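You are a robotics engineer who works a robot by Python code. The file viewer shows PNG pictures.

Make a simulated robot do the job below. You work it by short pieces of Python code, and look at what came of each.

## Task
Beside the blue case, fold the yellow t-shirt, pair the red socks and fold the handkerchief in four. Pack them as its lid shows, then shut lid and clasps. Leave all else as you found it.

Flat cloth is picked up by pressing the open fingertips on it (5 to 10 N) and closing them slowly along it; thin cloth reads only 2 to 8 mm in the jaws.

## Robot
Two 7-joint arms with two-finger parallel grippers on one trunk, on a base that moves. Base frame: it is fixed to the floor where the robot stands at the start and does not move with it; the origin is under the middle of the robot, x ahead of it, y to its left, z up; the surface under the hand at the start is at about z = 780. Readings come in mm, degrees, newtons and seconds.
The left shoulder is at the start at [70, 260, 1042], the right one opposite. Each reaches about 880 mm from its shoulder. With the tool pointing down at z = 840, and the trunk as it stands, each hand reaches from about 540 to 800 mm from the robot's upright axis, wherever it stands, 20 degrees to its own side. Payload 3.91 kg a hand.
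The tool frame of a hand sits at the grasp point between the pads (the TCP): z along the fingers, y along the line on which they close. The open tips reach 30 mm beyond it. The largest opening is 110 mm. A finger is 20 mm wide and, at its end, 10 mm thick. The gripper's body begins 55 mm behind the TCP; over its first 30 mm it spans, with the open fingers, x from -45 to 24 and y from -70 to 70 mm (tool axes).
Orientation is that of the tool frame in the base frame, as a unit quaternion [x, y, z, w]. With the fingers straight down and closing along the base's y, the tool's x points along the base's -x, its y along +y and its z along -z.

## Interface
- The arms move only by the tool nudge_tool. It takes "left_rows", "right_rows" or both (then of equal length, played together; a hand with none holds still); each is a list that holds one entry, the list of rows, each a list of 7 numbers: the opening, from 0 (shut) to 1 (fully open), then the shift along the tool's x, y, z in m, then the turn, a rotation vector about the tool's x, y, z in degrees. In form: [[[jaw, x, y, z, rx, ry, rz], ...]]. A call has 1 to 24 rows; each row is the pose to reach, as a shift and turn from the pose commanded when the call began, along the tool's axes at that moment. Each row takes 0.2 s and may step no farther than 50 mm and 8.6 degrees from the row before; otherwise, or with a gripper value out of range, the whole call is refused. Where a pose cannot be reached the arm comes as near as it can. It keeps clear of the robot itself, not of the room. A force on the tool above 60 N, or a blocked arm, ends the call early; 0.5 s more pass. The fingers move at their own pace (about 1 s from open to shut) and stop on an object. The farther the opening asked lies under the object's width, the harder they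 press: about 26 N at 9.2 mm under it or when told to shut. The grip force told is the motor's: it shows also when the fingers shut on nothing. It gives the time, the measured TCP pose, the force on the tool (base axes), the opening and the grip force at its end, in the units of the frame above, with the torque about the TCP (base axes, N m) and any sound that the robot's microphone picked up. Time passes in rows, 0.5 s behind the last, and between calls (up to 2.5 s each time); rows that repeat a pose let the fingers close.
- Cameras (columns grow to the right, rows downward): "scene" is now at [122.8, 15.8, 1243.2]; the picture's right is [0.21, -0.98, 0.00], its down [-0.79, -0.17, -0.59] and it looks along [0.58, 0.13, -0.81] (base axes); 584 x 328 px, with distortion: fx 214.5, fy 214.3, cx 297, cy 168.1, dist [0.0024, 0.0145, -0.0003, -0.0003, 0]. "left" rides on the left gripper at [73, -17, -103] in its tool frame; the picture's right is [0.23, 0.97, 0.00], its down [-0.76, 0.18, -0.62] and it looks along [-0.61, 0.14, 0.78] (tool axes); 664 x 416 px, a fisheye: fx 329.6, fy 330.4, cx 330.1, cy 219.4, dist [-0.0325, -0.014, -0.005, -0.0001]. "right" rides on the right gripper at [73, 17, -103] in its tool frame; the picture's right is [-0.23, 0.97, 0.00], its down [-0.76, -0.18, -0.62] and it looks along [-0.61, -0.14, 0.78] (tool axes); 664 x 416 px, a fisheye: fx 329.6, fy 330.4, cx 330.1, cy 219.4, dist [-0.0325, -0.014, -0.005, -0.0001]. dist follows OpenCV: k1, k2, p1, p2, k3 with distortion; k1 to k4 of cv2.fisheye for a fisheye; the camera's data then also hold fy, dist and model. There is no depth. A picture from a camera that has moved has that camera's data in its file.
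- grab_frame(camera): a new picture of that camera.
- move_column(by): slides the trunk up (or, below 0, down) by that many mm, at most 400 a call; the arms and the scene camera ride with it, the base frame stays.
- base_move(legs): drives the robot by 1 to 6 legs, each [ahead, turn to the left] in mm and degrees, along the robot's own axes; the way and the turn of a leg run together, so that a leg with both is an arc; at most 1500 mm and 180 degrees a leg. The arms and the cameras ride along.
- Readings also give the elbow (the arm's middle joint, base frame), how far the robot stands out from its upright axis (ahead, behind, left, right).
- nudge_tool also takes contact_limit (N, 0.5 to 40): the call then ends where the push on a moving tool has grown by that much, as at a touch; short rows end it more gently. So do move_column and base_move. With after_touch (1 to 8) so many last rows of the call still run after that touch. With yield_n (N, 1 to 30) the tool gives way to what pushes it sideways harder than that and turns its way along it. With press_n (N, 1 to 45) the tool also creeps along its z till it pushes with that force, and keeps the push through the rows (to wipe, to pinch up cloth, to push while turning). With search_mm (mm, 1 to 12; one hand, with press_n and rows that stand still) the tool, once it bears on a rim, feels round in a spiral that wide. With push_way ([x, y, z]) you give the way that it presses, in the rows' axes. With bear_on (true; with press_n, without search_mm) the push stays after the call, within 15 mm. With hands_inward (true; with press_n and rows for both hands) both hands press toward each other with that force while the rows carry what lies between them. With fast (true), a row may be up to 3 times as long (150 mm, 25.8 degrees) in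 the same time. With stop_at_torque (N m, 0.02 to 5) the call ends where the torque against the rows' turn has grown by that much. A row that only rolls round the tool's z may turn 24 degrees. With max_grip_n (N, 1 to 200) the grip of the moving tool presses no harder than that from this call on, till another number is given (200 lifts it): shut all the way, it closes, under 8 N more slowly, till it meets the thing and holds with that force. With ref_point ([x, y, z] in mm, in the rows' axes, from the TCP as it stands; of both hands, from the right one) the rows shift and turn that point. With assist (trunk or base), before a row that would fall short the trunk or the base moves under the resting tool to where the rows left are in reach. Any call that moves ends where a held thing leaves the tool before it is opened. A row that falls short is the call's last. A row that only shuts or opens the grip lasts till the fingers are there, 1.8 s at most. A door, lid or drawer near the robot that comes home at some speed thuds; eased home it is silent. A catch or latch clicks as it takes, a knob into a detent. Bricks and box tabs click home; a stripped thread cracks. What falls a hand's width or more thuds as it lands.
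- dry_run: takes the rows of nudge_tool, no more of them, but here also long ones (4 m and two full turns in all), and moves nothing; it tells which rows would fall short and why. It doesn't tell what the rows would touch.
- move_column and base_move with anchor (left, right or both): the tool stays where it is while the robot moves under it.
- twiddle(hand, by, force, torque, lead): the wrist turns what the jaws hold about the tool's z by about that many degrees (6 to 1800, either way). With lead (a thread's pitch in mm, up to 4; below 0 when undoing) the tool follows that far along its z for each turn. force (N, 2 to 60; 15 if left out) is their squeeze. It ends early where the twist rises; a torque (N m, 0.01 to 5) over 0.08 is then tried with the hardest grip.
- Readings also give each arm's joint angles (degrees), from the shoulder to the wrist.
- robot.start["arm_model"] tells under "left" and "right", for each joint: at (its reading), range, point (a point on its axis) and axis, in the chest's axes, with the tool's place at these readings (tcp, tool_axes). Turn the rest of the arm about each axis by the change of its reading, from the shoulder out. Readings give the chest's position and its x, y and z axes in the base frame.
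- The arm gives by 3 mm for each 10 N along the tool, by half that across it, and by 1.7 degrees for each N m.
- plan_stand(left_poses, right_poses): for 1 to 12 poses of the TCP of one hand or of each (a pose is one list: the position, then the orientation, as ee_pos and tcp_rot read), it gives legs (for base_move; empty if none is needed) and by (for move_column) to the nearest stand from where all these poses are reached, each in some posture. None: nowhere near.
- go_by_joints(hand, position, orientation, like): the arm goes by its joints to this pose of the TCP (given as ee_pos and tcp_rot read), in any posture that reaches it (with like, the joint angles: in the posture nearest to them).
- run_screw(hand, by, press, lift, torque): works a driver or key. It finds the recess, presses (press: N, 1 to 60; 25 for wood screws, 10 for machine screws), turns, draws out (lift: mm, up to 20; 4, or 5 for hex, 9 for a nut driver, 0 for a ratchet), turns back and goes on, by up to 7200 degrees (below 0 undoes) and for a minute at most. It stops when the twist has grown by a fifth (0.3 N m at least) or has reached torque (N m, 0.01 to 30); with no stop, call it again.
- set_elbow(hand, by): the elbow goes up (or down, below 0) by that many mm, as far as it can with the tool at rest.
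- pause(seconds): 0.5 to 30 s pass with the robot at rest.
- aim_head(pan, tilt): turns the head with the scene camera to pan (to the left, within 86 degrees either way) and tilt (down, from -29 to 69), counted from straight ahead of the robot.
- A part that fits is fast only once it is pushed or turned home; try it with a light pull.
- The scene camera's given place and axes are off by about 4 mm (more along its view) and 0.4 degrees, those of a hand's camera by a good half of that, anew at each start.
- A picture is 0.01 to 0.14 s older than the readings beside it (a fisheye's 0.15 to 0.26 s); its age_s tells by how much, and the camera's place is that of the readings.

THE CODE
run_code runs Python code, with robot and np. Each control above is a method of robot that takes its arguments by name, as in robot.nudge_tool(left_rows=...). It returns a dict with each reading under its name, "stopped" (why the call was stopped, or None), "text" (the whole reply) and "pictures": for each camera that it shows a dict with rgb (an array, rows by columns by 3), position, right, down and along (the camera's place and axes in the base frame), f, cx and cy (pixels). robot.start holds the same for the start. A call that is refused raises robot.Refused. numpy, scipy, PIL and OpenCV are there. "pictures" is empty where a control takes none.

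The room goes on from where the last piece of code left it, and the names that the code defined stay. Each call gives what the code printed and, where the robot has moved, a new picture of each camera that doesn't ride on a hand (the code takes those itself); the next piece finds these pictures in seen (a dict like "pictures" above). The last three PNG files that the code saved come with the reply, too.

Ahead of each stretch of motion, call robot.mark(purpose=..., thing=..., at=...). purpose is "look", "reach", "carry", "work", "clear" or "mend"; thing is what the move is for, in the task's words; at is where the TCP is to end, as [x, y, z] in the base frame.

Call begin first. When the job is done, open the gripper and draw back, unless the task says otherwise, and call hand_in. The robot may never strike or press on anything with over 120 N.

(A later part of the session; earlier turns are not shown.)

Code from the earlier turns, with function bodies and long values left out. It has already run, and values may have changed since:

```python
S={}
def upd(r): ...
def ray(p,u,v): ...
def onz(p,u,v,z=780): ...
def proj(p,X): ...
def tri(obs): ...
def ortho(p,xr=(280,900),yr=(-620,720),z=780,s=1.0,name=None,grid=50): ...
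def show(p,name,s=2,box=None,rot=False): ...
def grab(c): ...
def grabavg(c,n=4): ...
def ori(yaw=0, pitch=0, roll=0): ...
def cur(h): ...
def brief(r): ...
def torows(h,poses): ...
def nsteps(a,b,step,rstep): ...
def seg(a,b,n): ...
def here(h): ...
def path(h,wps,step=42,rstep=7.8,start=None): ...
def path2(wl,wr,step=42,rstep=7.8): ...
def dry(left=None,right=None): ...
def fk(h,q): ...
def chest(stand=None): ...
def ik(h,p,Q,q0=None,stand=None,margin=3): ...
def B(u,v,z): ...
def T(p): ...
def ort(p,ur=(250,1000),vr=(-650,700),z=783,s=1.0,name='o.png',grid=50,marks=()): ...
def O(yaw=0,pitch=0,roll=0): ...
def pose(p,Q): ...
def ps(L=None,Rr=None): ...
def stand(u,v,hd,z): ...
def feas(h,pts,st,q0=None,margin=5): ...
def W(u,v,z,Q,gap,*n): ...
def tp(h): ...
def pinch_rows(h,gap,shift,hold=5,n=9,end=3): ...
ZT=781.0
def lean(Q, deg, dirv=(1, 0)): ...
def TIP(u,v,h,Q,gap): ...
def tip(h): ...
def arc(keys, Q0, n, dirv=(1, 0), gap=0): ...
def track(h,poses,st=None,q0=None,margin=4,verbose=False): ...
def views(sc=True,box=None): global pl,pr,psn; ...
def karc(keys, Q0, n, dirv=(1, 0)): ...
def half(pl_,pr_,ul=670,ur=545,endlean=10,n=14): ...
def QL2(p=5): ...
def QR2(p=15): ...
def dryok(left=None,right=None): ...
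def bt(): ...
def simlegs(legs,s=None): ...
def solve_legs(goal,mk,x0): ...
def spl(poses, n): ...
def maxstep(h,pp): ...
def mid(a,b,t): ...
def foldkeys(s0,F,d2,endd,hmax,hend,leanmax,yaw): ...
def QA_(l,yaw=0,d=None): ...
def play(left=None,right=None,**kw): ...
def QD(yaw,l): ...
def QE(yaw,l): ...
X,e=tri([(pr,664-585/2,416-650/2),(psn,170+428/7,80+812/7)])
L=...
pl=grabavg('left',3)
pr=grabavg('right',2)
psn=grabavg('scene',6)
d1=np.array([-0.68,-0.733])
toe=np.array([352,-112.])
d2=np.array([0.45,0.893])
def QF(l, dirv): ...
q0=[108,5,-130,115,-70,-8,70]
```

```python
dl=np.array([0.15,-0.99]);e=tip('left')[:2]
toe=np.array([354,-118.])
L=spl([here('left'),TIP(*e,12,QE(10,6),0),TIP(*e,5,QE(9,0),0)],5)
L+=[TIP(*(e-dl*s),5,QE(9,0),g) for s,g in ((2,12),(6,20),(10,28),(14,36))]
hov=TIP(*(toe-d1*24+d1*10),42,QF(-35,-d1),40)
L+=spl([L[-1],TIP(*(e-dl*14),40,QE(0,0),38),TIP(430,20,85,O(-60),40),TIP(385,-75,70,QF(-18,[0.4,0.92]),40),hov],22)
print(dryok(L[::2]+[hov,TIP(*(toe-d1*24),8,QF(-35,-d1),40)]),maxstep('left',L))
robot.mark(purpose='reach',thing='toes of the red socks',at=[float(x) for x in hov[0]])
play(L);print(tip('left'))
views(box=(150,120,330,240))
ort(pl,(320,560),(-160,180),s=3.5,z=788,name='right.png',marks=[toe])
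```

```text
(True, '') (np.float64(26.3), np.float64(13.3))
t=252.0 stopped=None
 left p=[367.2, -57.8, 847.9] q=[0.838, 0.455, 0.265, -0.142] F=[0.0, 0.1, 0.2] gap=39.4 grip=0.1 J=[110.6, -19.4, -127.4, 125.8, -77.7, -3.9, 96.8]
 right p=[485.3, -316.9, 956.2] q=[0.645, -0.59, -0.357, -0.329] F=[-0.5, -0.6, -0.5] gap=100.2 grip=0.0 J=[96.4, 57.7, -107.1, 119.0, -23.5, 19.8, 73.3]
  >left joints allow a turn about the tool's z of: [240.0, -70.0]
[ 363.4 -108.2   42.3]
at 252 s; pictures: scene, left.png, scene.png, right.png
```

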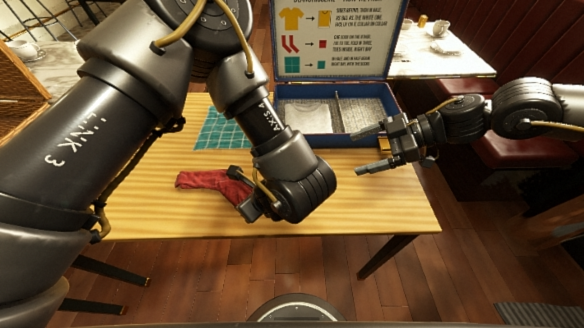

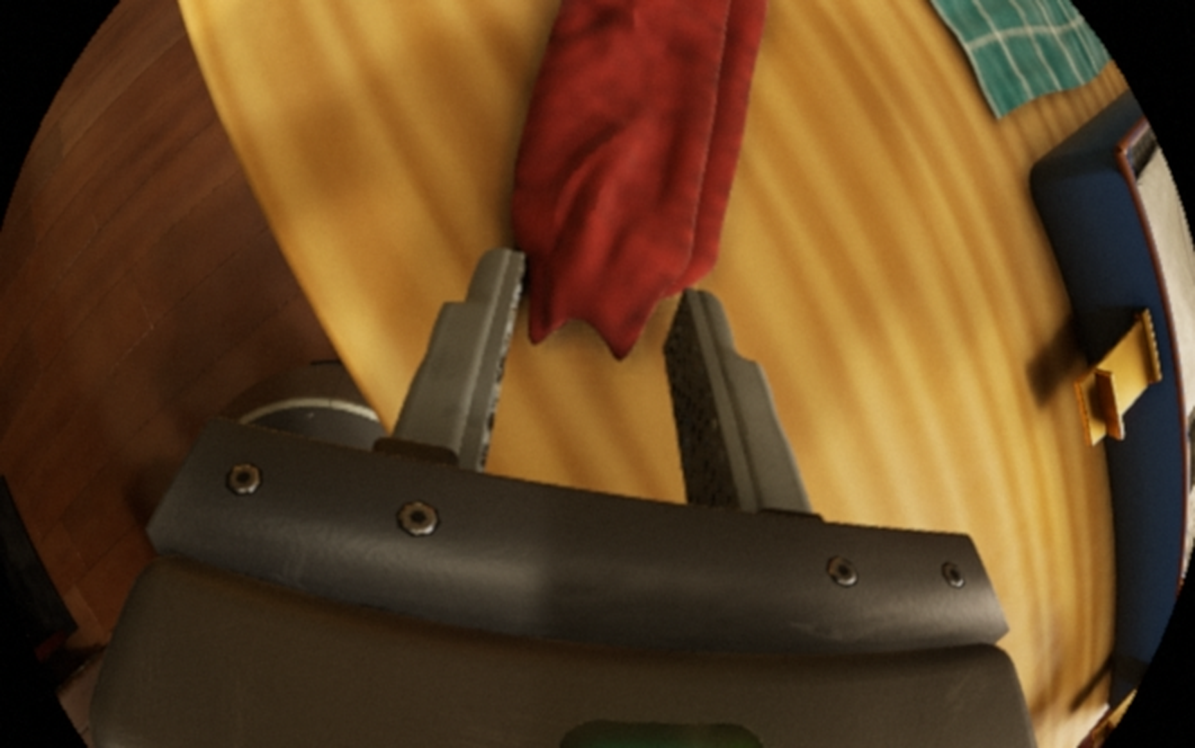

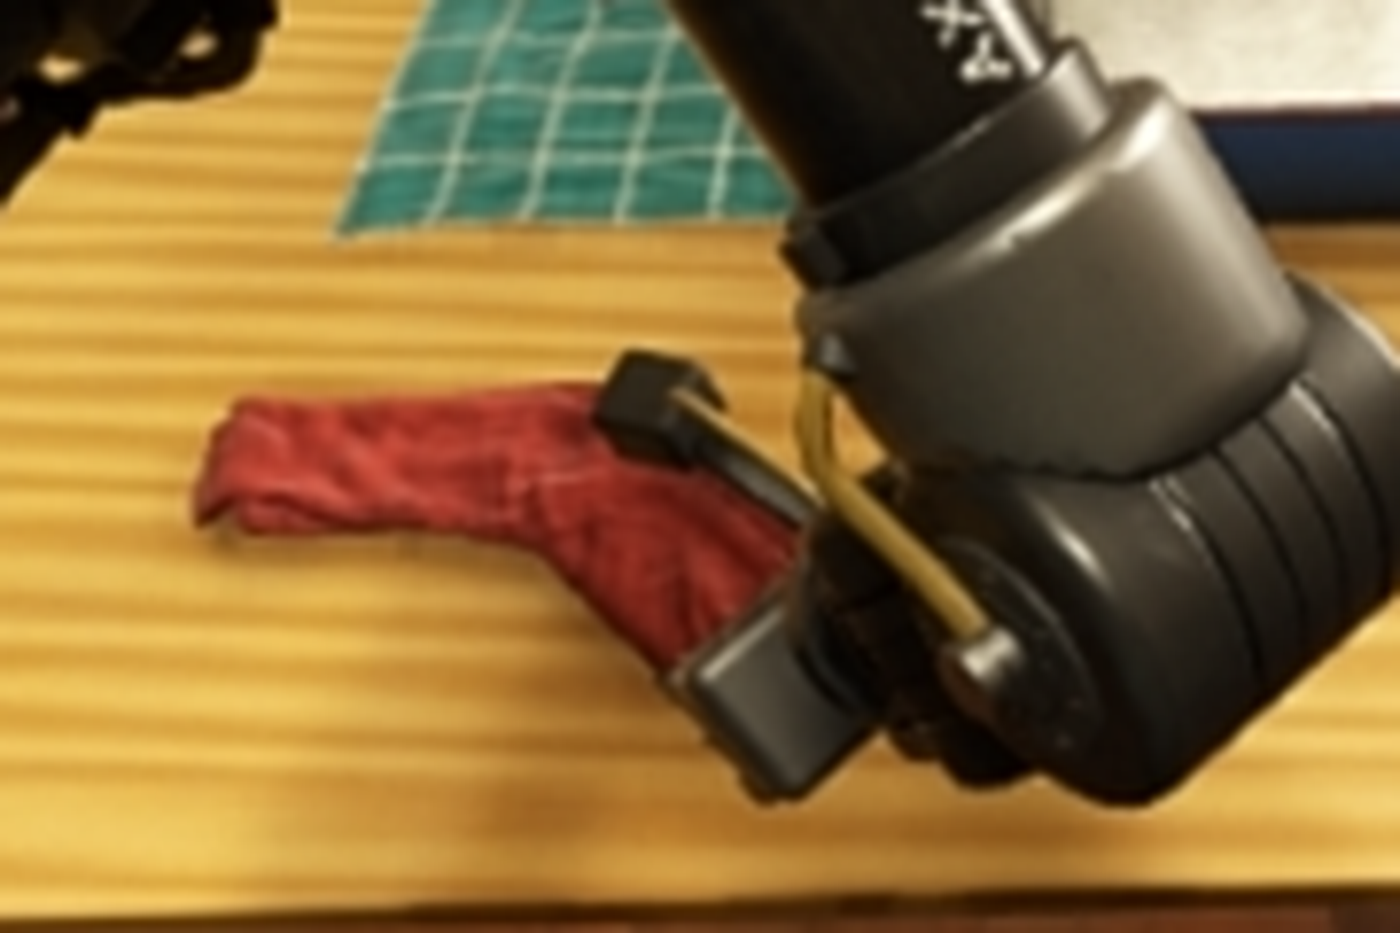

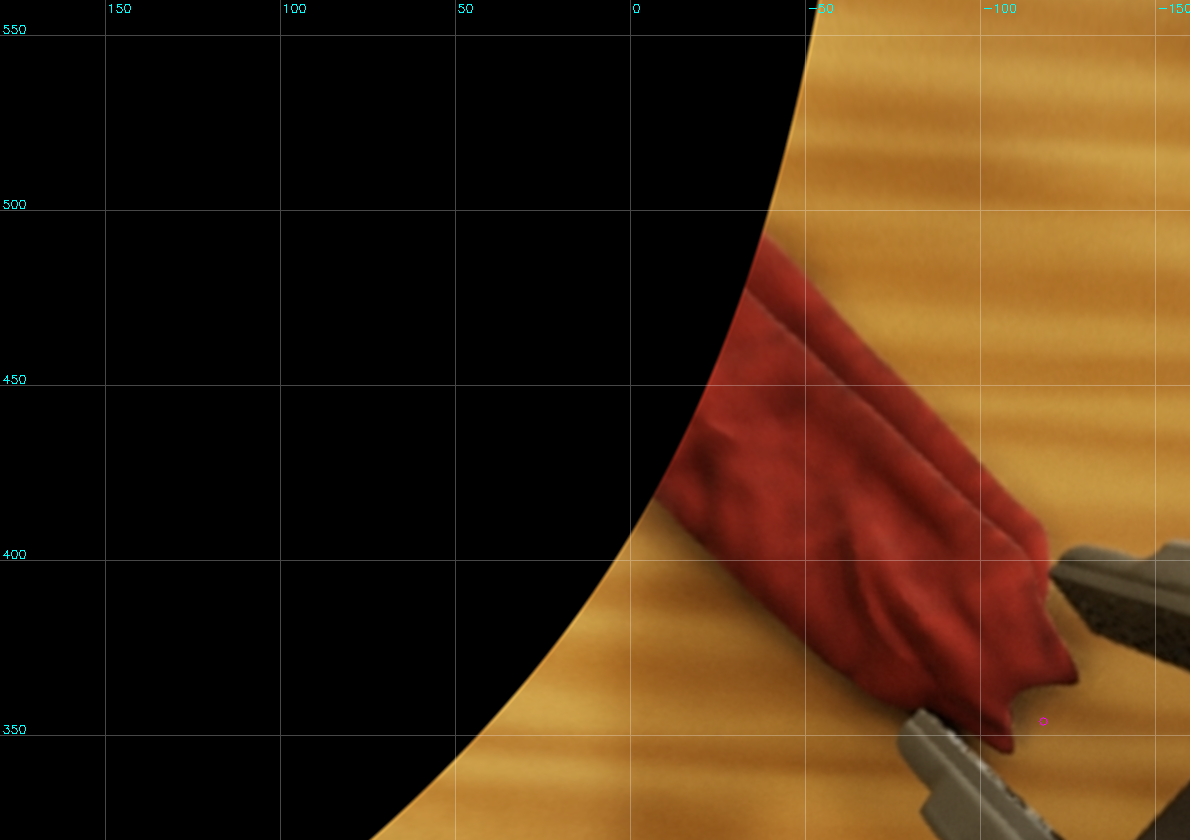

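```python
d1=np.array([-0.71,-0.704]);g=np.array([382,-94.]);Qs=QF(-35,-d1)
play(path('left',[TIP(*g,16,Qs,40)],step=12),quiet=True)
pw=[float(x) for x in cur('left')[1].inv().apply([0,0,-1.])]
robot.mark(purpose='work',thing='pinch up the toes of the red socks',at=[float(x) for x in TIP(*g,9,Qs,0)[0]])
r=play(pinch_rows('left',40,(0,0),hold=7,n=9),press_n=7,push_way=pw);print(tip('left'))
pl=grabavg('left',3);show(pl,'left.png',3.5,box=(130,0,530,280))
pr=grabavg('right',2);show(pr,'right.png',5,box=(230,0,480,160),rot=True)
```

```text
t=269.9 stopped=None
 left p=[382.8, -40.0, 813.0] q=[0.848, 0.438, 0.266, -0.138] F=[-1.1, -1.2, 6.2] gap=8.8 grip=3.6 J=[105.1, -17.3, -132.8, 122.3, -77.2, -10.9, 91.5]
 right p=[485.2, -316.5, 956.2] q=[0.645, -0.59, -0.357, -0.329] F=[-0.7, -0.4, -0.5] gap=100.2 grip=0.1 J=[96.4, 57.7, -107.1, 119.0, -23.5, 19.8, 73.3]
  >left joints allow a turn about the tool's z of: [240.0, -80.0]
[382.2 -93.8   7.4]
at 270 s; pictures: scene, left.png, right.png
```

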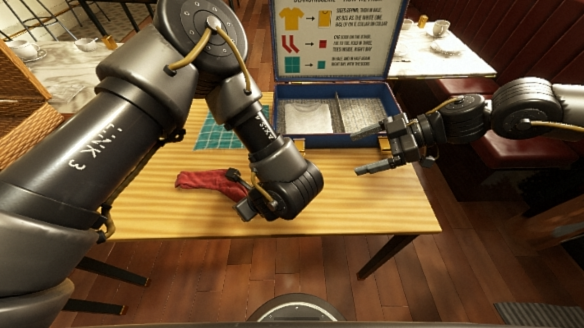

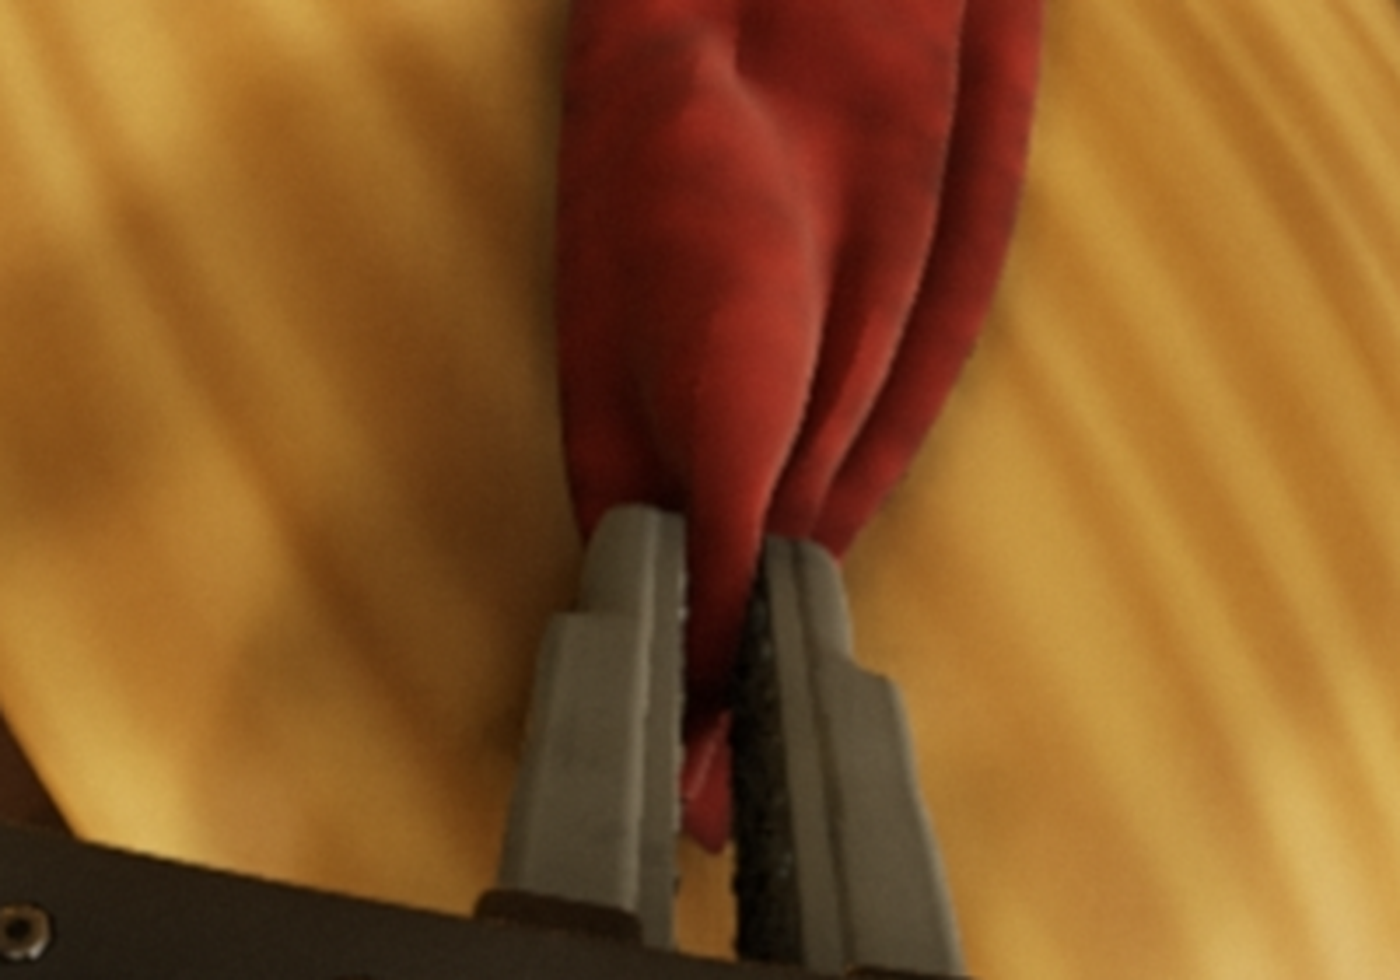

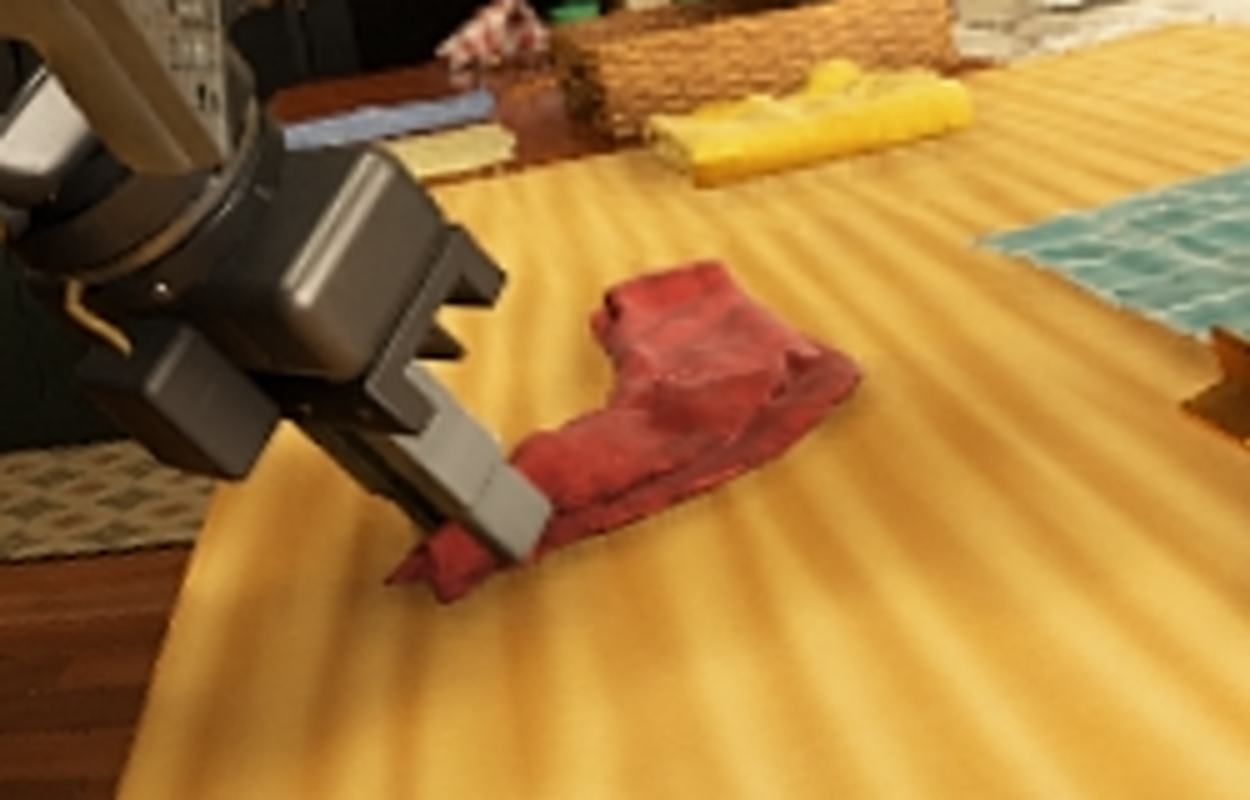

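```python
import inspect
print(S.keys())
print(S.get('text','')[:1500])
views()
```

```text
dict_keys(['stopped', 'clock', 'left_ee_pos', 'left_tcp_rot', 'left_contact_force', 'left_ft_torque', 'left_finger_gap', 'left_gripper_force', 'left_joint angles', 'left_elbow', 'right_ee_pos', 'right_tcp_rot', 'right_contact_force', 'right_ft_torque', 'right_finger_gap', 'right_gripper_force', 'right_joint angles', 'right_elbow', 'trunk travel left (down, up)', 'robot x, y, heading', 'stands out', 'chest position', 'chest axes', 'head pan, tilt', 'arm_model', "right joints allow a turn about the tool's z of", "left joints allow a turn about the tool's z of", 'left_mean force', 'right_mean force'])
at 270 s; pictures: left.png, right.png, scene.png
```

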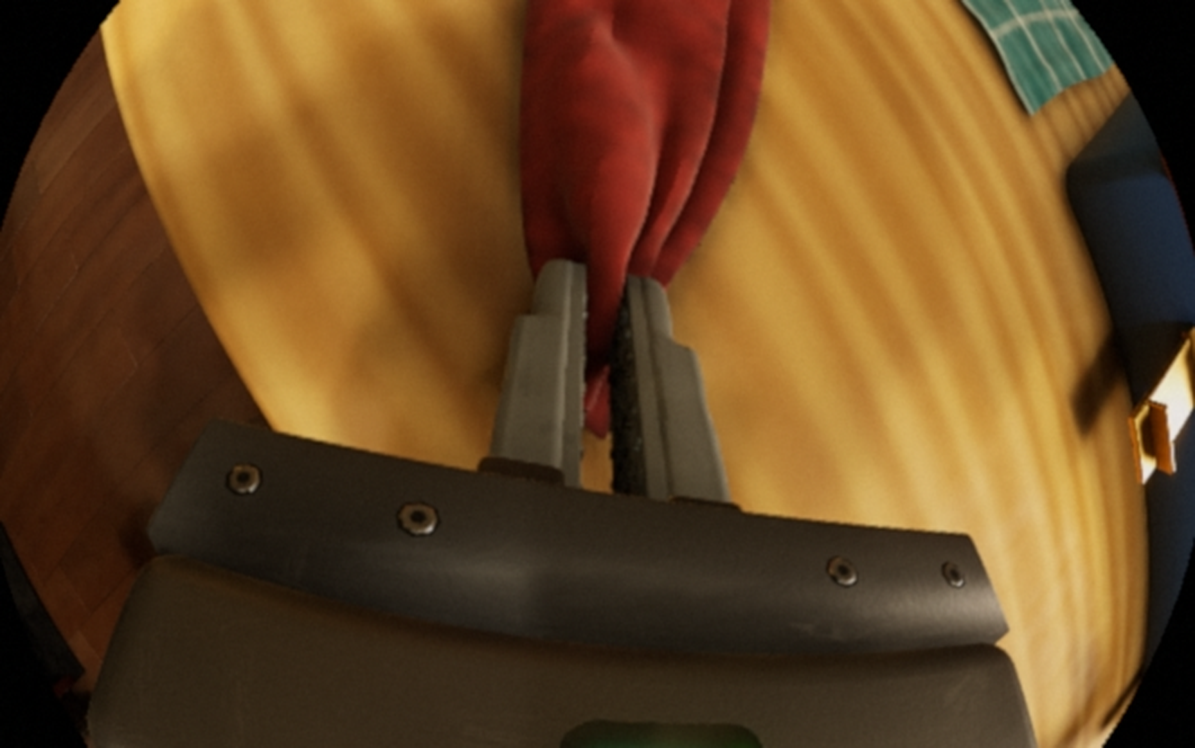

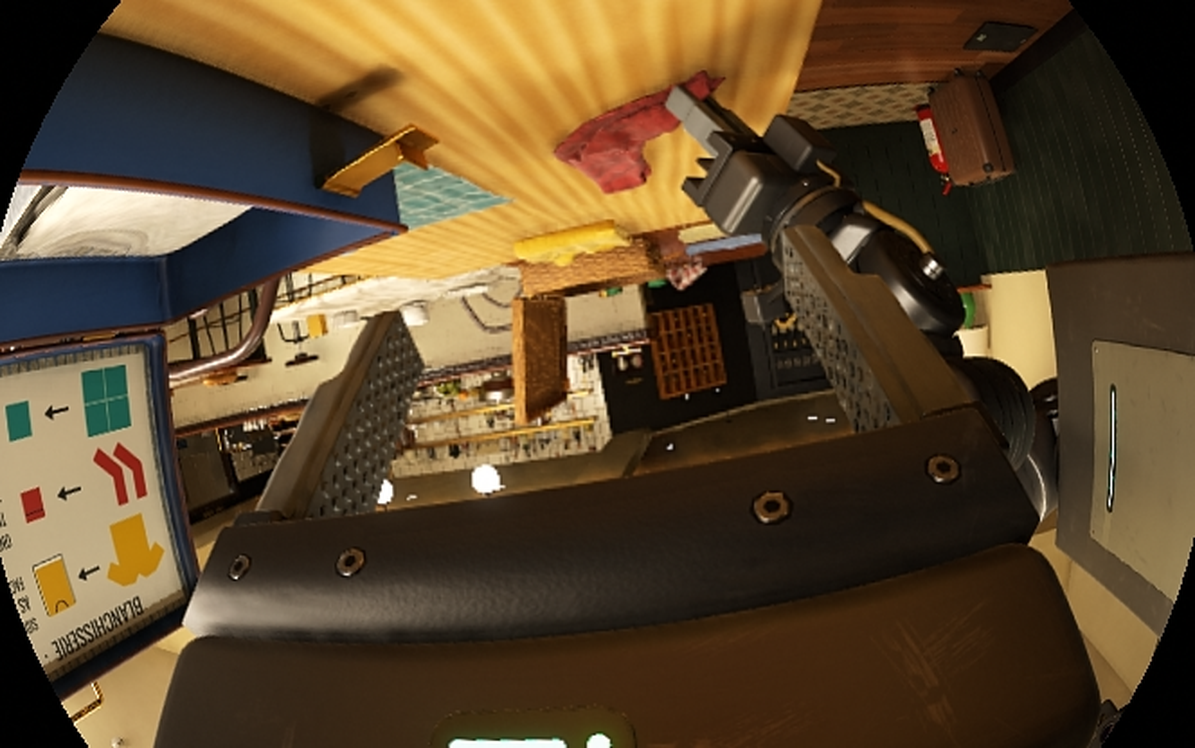

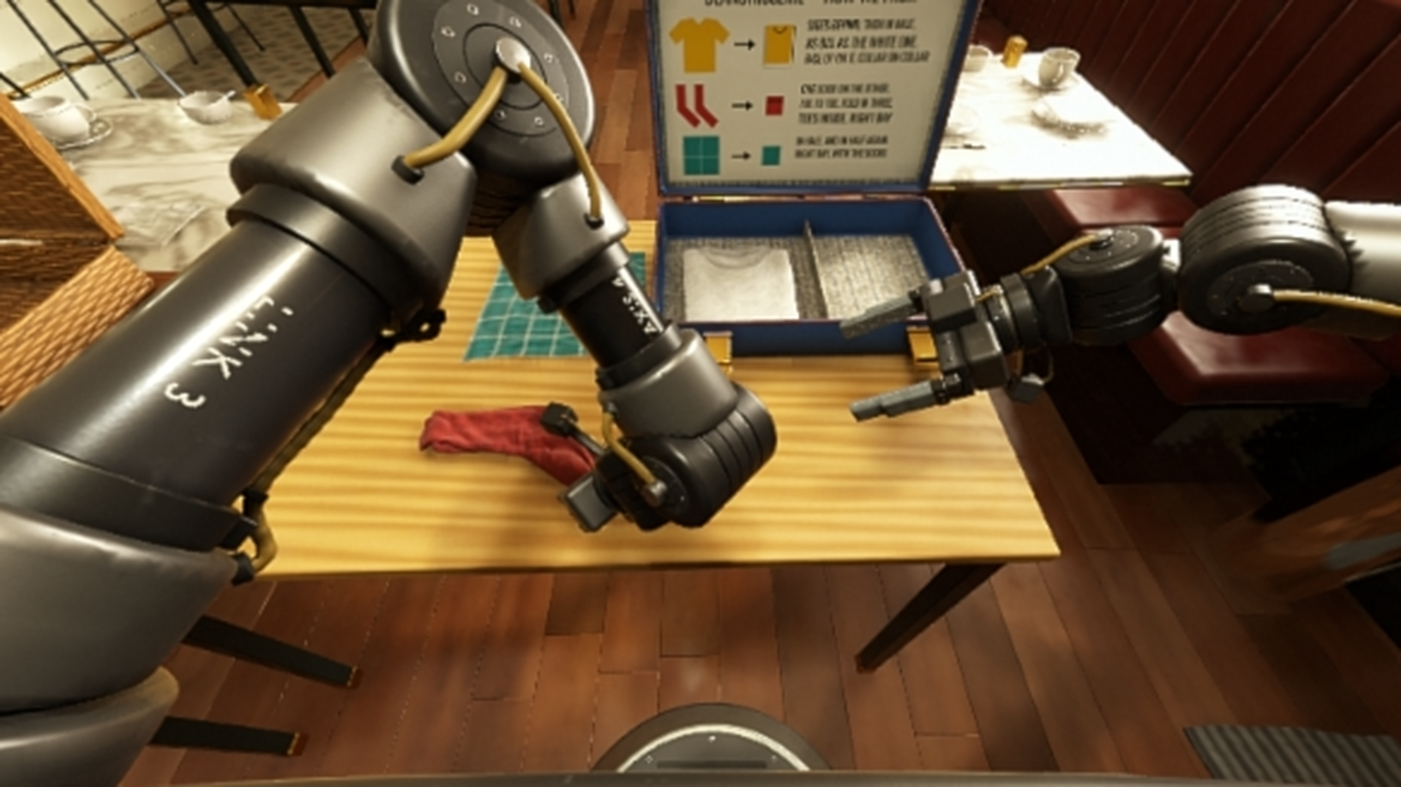

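```python
print(tip('left'), S['left_finger_gap'], S['left_gripper_force'], S['left_contact_force'], S['left_joint angles'])
print(here('left')); print(cur('left'))
p=TIP(382,-94,7.4,QF(-35,-d1),0); print(p)
print(d1,d2,toe,g)
import dis
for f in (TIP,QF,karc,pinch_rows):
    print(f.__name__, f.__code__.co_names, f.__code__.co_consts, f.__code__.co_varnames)
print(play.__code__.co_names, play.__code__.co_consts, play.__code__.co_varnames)
show(pr,'a.png',4,(280,10,440,140),180)
ort(psn,(280,620),(-220,220),783,2.5,'b.png')
```

```text
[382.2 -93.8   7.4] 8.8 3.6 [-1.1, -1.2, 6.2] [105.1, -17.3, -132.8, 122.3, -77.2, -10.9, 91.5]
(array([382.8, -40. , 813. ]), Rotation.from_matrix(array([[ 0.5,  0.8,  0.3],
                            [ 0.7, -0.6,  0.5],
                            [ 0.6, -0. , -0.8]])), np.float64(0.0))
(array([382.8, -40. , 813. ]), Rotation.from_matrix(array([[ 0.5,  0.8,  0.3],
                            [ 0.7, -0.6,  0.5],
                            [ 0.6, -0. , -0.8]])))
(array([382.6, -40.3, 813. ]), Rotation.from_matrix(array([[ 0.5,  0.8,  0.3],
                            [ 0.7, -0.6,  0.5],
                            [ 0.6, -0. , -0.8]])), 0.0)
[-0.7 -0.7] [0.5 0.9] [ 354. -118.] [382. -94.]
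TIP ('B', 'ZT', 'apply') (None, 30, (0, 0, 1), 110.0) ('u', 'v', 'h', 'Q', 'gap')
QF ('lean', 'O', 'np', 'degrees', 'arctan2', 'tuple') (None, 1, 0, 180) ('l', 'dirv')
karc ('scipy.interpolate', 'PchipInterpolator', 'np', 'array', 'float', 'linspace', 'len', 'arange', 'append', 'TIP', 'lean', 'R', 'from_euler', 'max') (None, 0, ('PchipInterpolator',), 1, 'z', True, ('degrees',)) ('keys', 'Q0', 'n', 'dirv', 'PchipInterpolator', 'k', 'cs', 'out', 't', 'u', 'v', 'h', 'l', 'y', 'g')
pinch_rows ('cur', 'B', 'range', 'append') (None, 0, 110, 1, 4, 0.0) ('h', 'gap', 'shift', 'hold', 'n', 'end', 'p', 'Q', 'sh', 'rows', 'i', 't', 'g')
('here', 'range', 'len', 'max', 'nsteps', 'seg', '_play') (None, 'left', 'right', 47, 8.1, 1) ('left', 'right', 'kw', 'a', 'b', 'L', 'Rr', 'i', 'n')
at 270 s; pictures: a.png, b.png
```

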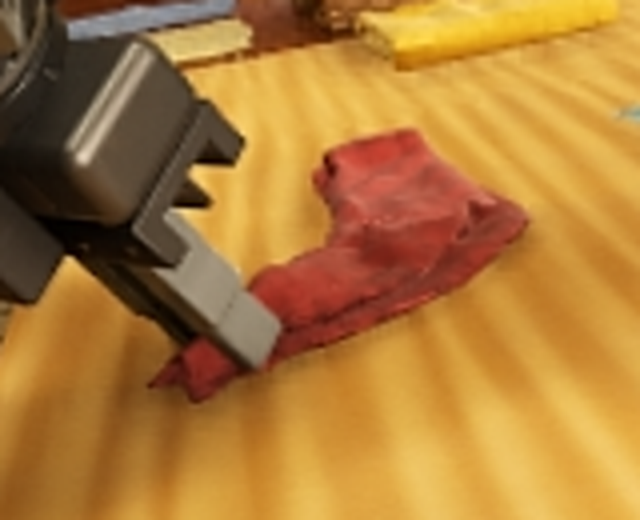

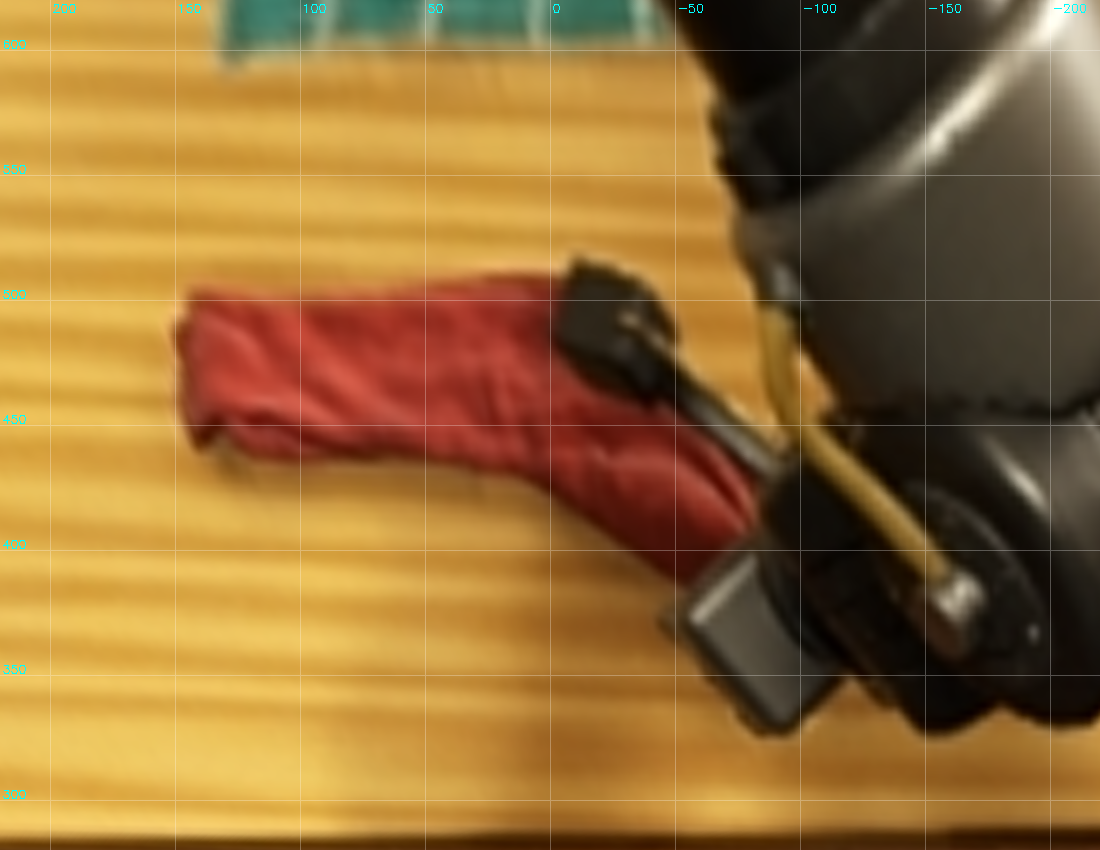

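```python
F1=np.array([427.,-46.])
def dirmix(t):
    a0=np.arctan2(-d1[1],-d1[0]); a1=np.arctan2(d2[1],d2[0]); a=a0+(a1-a0)*t
    return np.array([np.cos(a),np.sin(a)])
ks=[(-52,29,-22,0.1),(-28,52,-3,0.3),(0,61,18,0.55),(28,55,40,0.8),(49,38,60,1.0)]
P=[here('left')]
for s,h,l,t in ks:
    q=F1+s*(-d1 if s<0 else d2)
    P.append(TIP(q[0],q[1],h,QF(l,dirmix(t)),0))
W=spl(P,16)
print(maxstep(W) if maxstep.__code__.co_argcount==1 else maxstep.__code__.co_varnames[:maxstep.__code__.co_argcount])
print(dryok(left=W))
for w in W[-3:]:
    print(T(w[0]), T(w[0]+w[1].apply([73,-17,-103])))
```

```text
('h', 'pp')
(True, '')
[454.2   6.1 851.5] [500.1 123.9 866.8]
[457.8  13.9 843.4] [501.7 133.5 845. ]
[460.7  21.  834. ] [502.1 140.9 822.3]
at 270 s; pictures: scene
```

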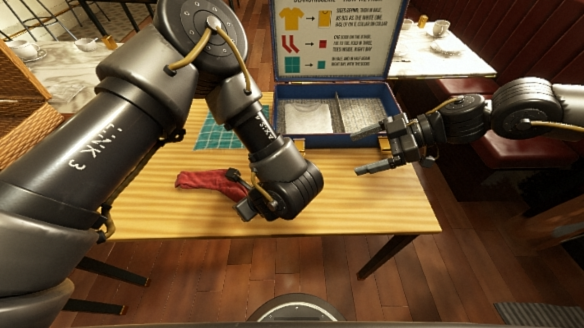

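```python
robot.mark(purpose='work',thing='red socks: fold the toe third over',at=[float(x) for x in W[-1][0]])
r=play(left=W)
views()
show(pr,'right.png',4,(280,10,440,140),180)
```

```text
t=273.7 stopped=None
 left p=[449.1, 101.2, 831.6] q=[0.694, 0.518, -0.402, 0.298] F=[-0.3, 0.0, 0.2] gap=6.1 grip=24.3 J=[89.0, 43.1, -120.7, 78.1, -37.5, 63.4, 25.2]
 right p=[485.3, -316.4, 956.3] q=[0.645, -0.59, -0.357, -0.329] F=[-0.6, -0.4, -0.5] gap=100.2 grip=0.0 J=[96.4, 57.7, -107.2, 119.0, -23.5, 19.8, 73.3]
  >left joints allow a turn about the tool's z of: [220.0, -170.0]
at 275 s; pictures: scene, left.png, scene.png, right.png
```

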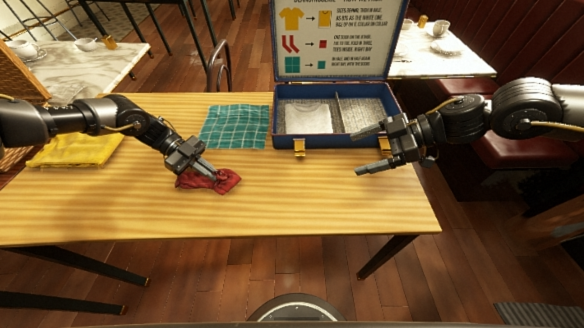

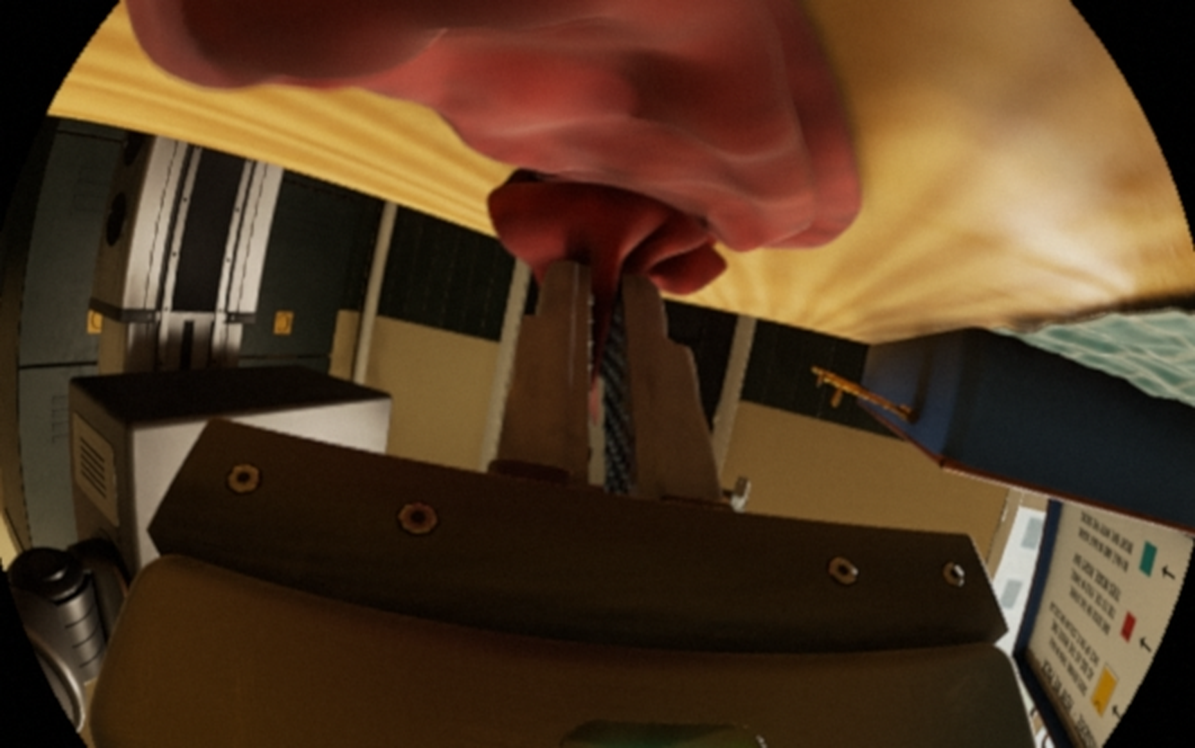

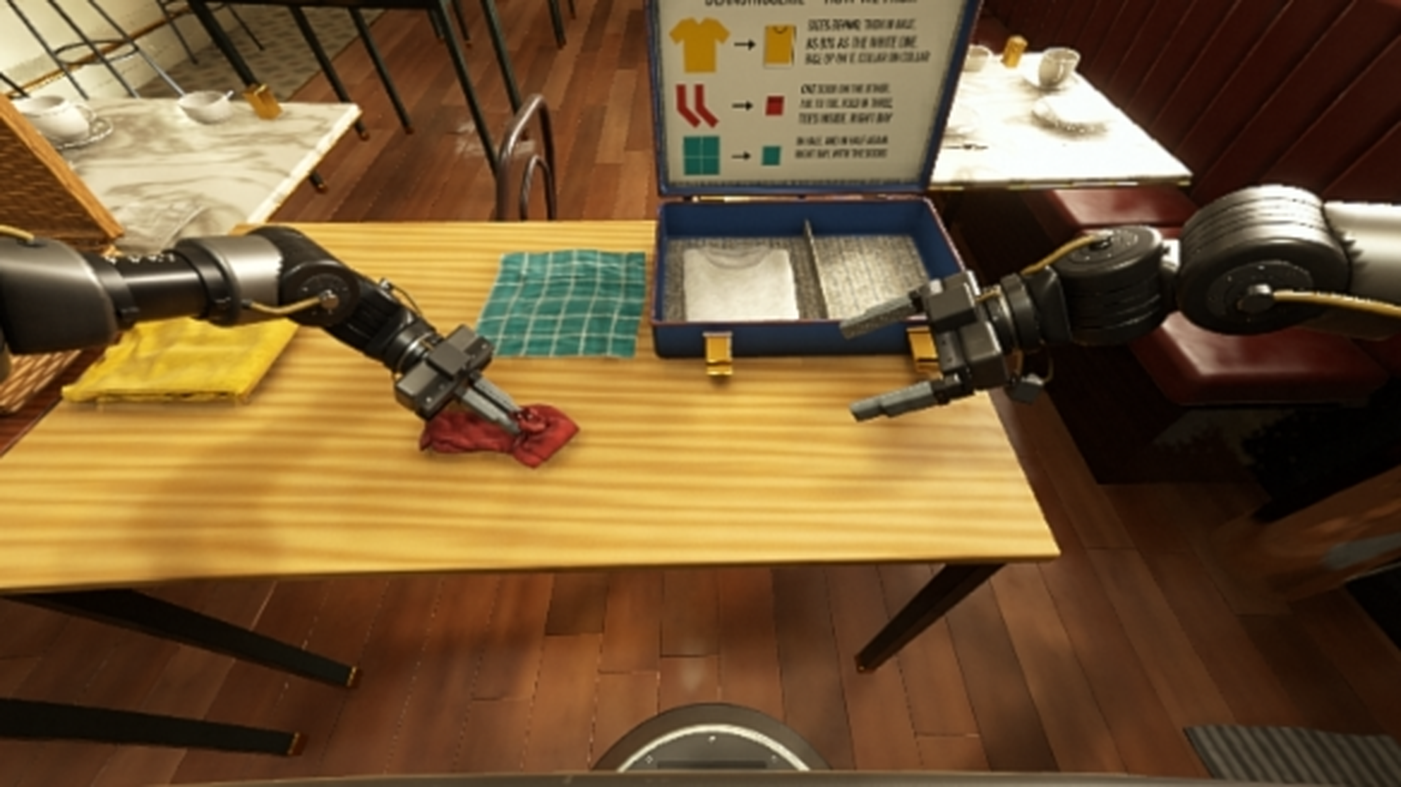

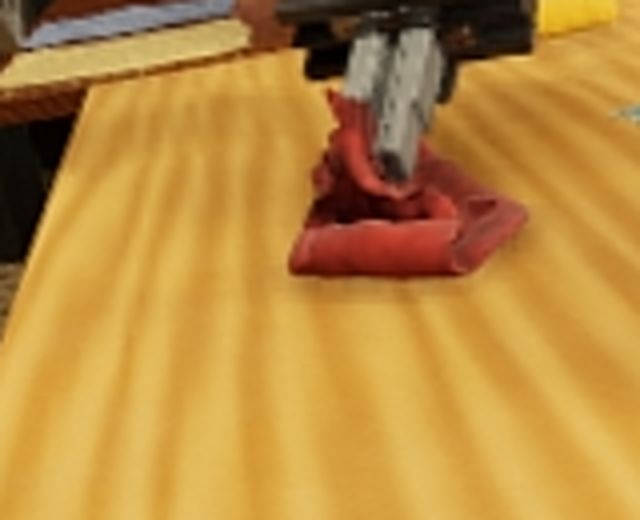

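```python
ps=grabavg('scene',6); pr=grabavg('right',6)
show(ps,'a.png',10,(160,140,260,205))
show(pr,'b.png',9,(320,40,420,125),180)
ort(ps,(340,560),(-120,180),790,3.5,'c.png')
```

```text
at 276 s; pictures: a.png, b.png, c.png
```

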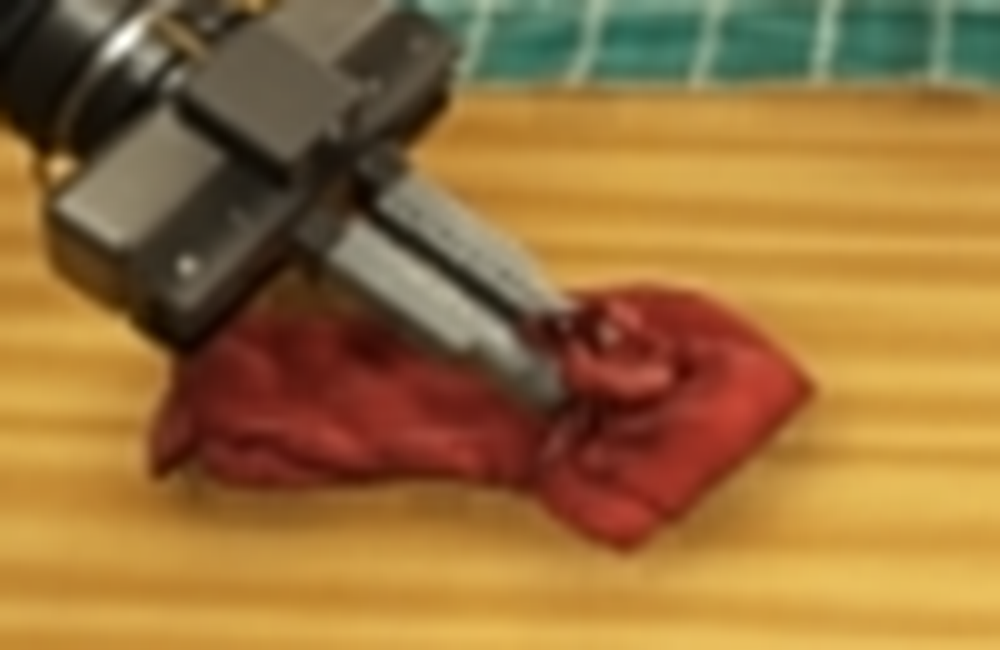

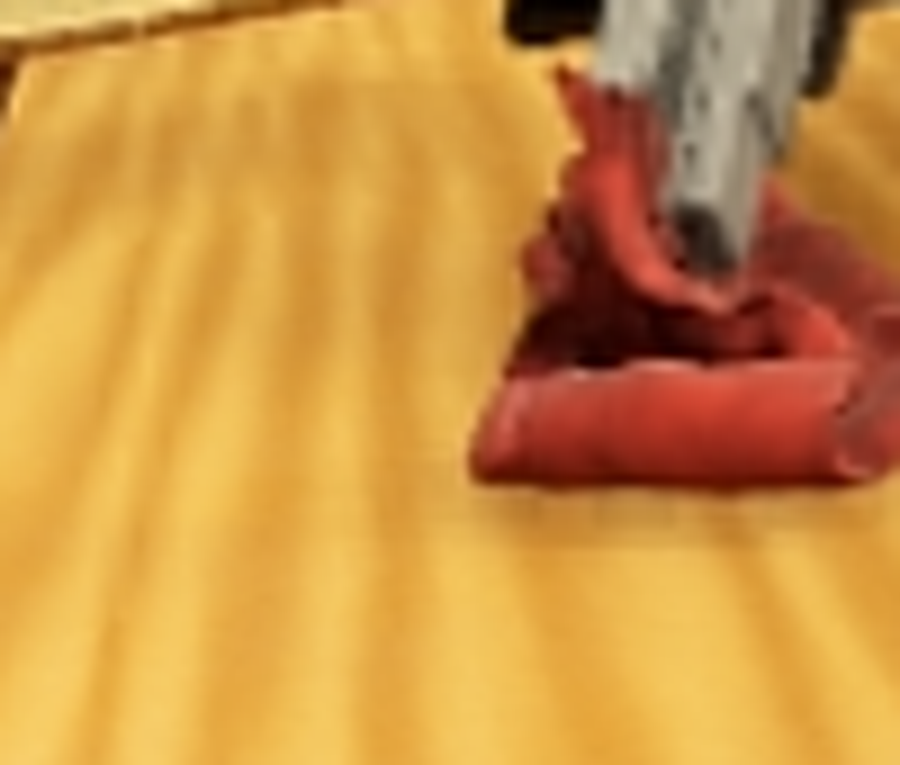

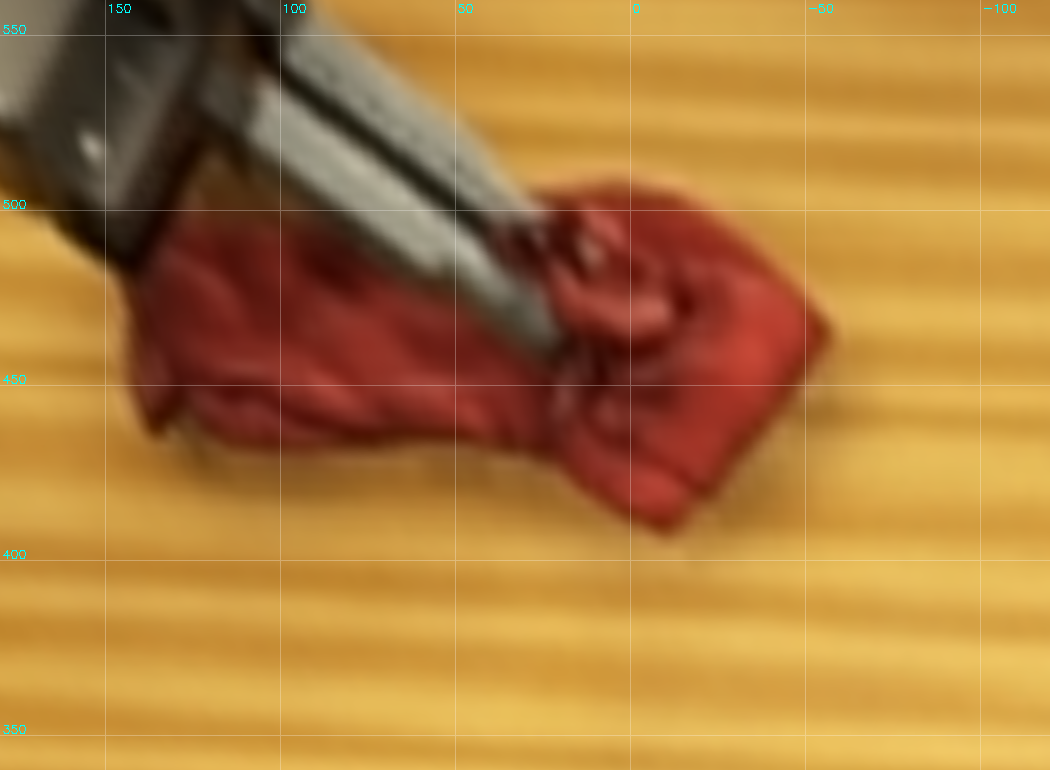

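```python
print(tri([(pr,420-562/9,125-68/9),(ps,213,173)]))
print(tri([(pr,420-562/9,125-68/9),(pl,595/1.8,420/1.8)]))
print(tri([(pr,420-700/9,125-230/9),(ps,217,171)]))
print(tip('left'))
show(pl,'a.png',6,(270,90,410,270),180)
```

```text
(array([433.3,  81.8, 850.9]), [array([-0.5,  0.6]), array([0. , 0.4])])
(array([438.8,  10.6, 860.5]), [array([-0.5, -2. ]), array([-1.2,  4.1])])
(array([456. ,  88.4, 819. ]), [array([-2.8,  3.5]), array([0.2, 2.5])])
[448.2  -1.5  35.6]
at 276 s; pictures: a.png
```

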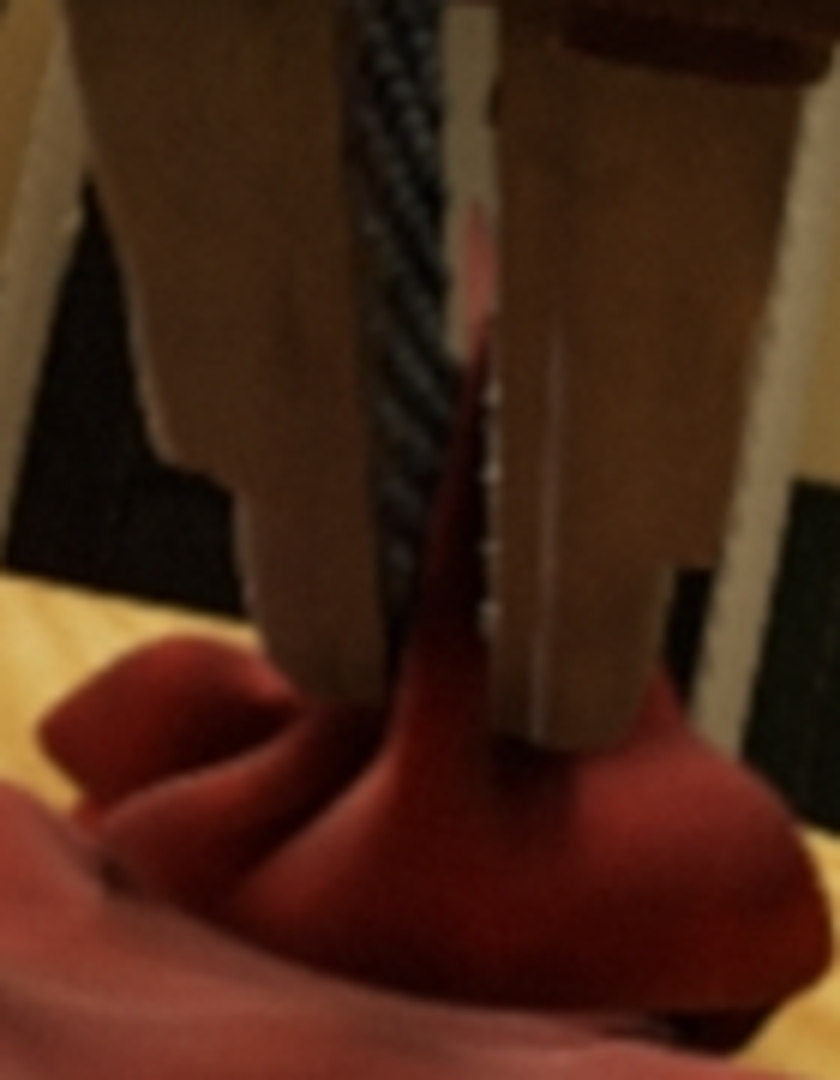

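```python
Qe=QF(60,d2); t0=np.array([448.5,-1.5]); dd=np.array([0.38,0.925])
W=[]
for s,gp,h in [(7,0,37),(14,0,36),(20,10,35),(26,13,34),(33,16,34),(41,19,34),(50,24,35),(60,32,38),(70,44,46),(80,56,60)]:
    q=t0+s*dd; W.append(TIP(q[0],q[1],h,Qe,gp))
print(dryok(left=W))
robot.mark(purpose='work',thing='red socks: lay the toes down',at=[float(x) for x in W[-1][0]])
r=play(left=W)
ps=grabavg('scene',6); pr=grabavg('right',6); pl=grab('left')
show(pl,'a.png',1.6,None,180)
show(pr,'b.png',9,(320,40,420,125),180)
ort(ps,(340,560),(-120,180),790,3.5,'c.png')
```

```text
(True, '')
t=278.1 stopped=None
 left p=[466.9, 179.8, 856.1] q=[0.695, 0.517, -0.399, 0.3] F=[-0.2, -0.2, -0.1] gap=56.2 grip=0.0 J=[94.9, 40.4, -133.6, 64.0, -38.5, 79.5, 16.6]
 right p=[485.5, -316.2, 956.1] q=[0.645, -0.59, -0.357, -0.329] F=[-0.5, -0.4, -0.6] gap=100.2 grip=0.2 J=[96.4, 57.7, -107.2, 119.0, -23.5, 19.8, 73.3]
  >left joints allow a turn about the tool's z of: [220.0, -200.0]
at 278 s; pictures: scene, a.png, b.png, c.png
```

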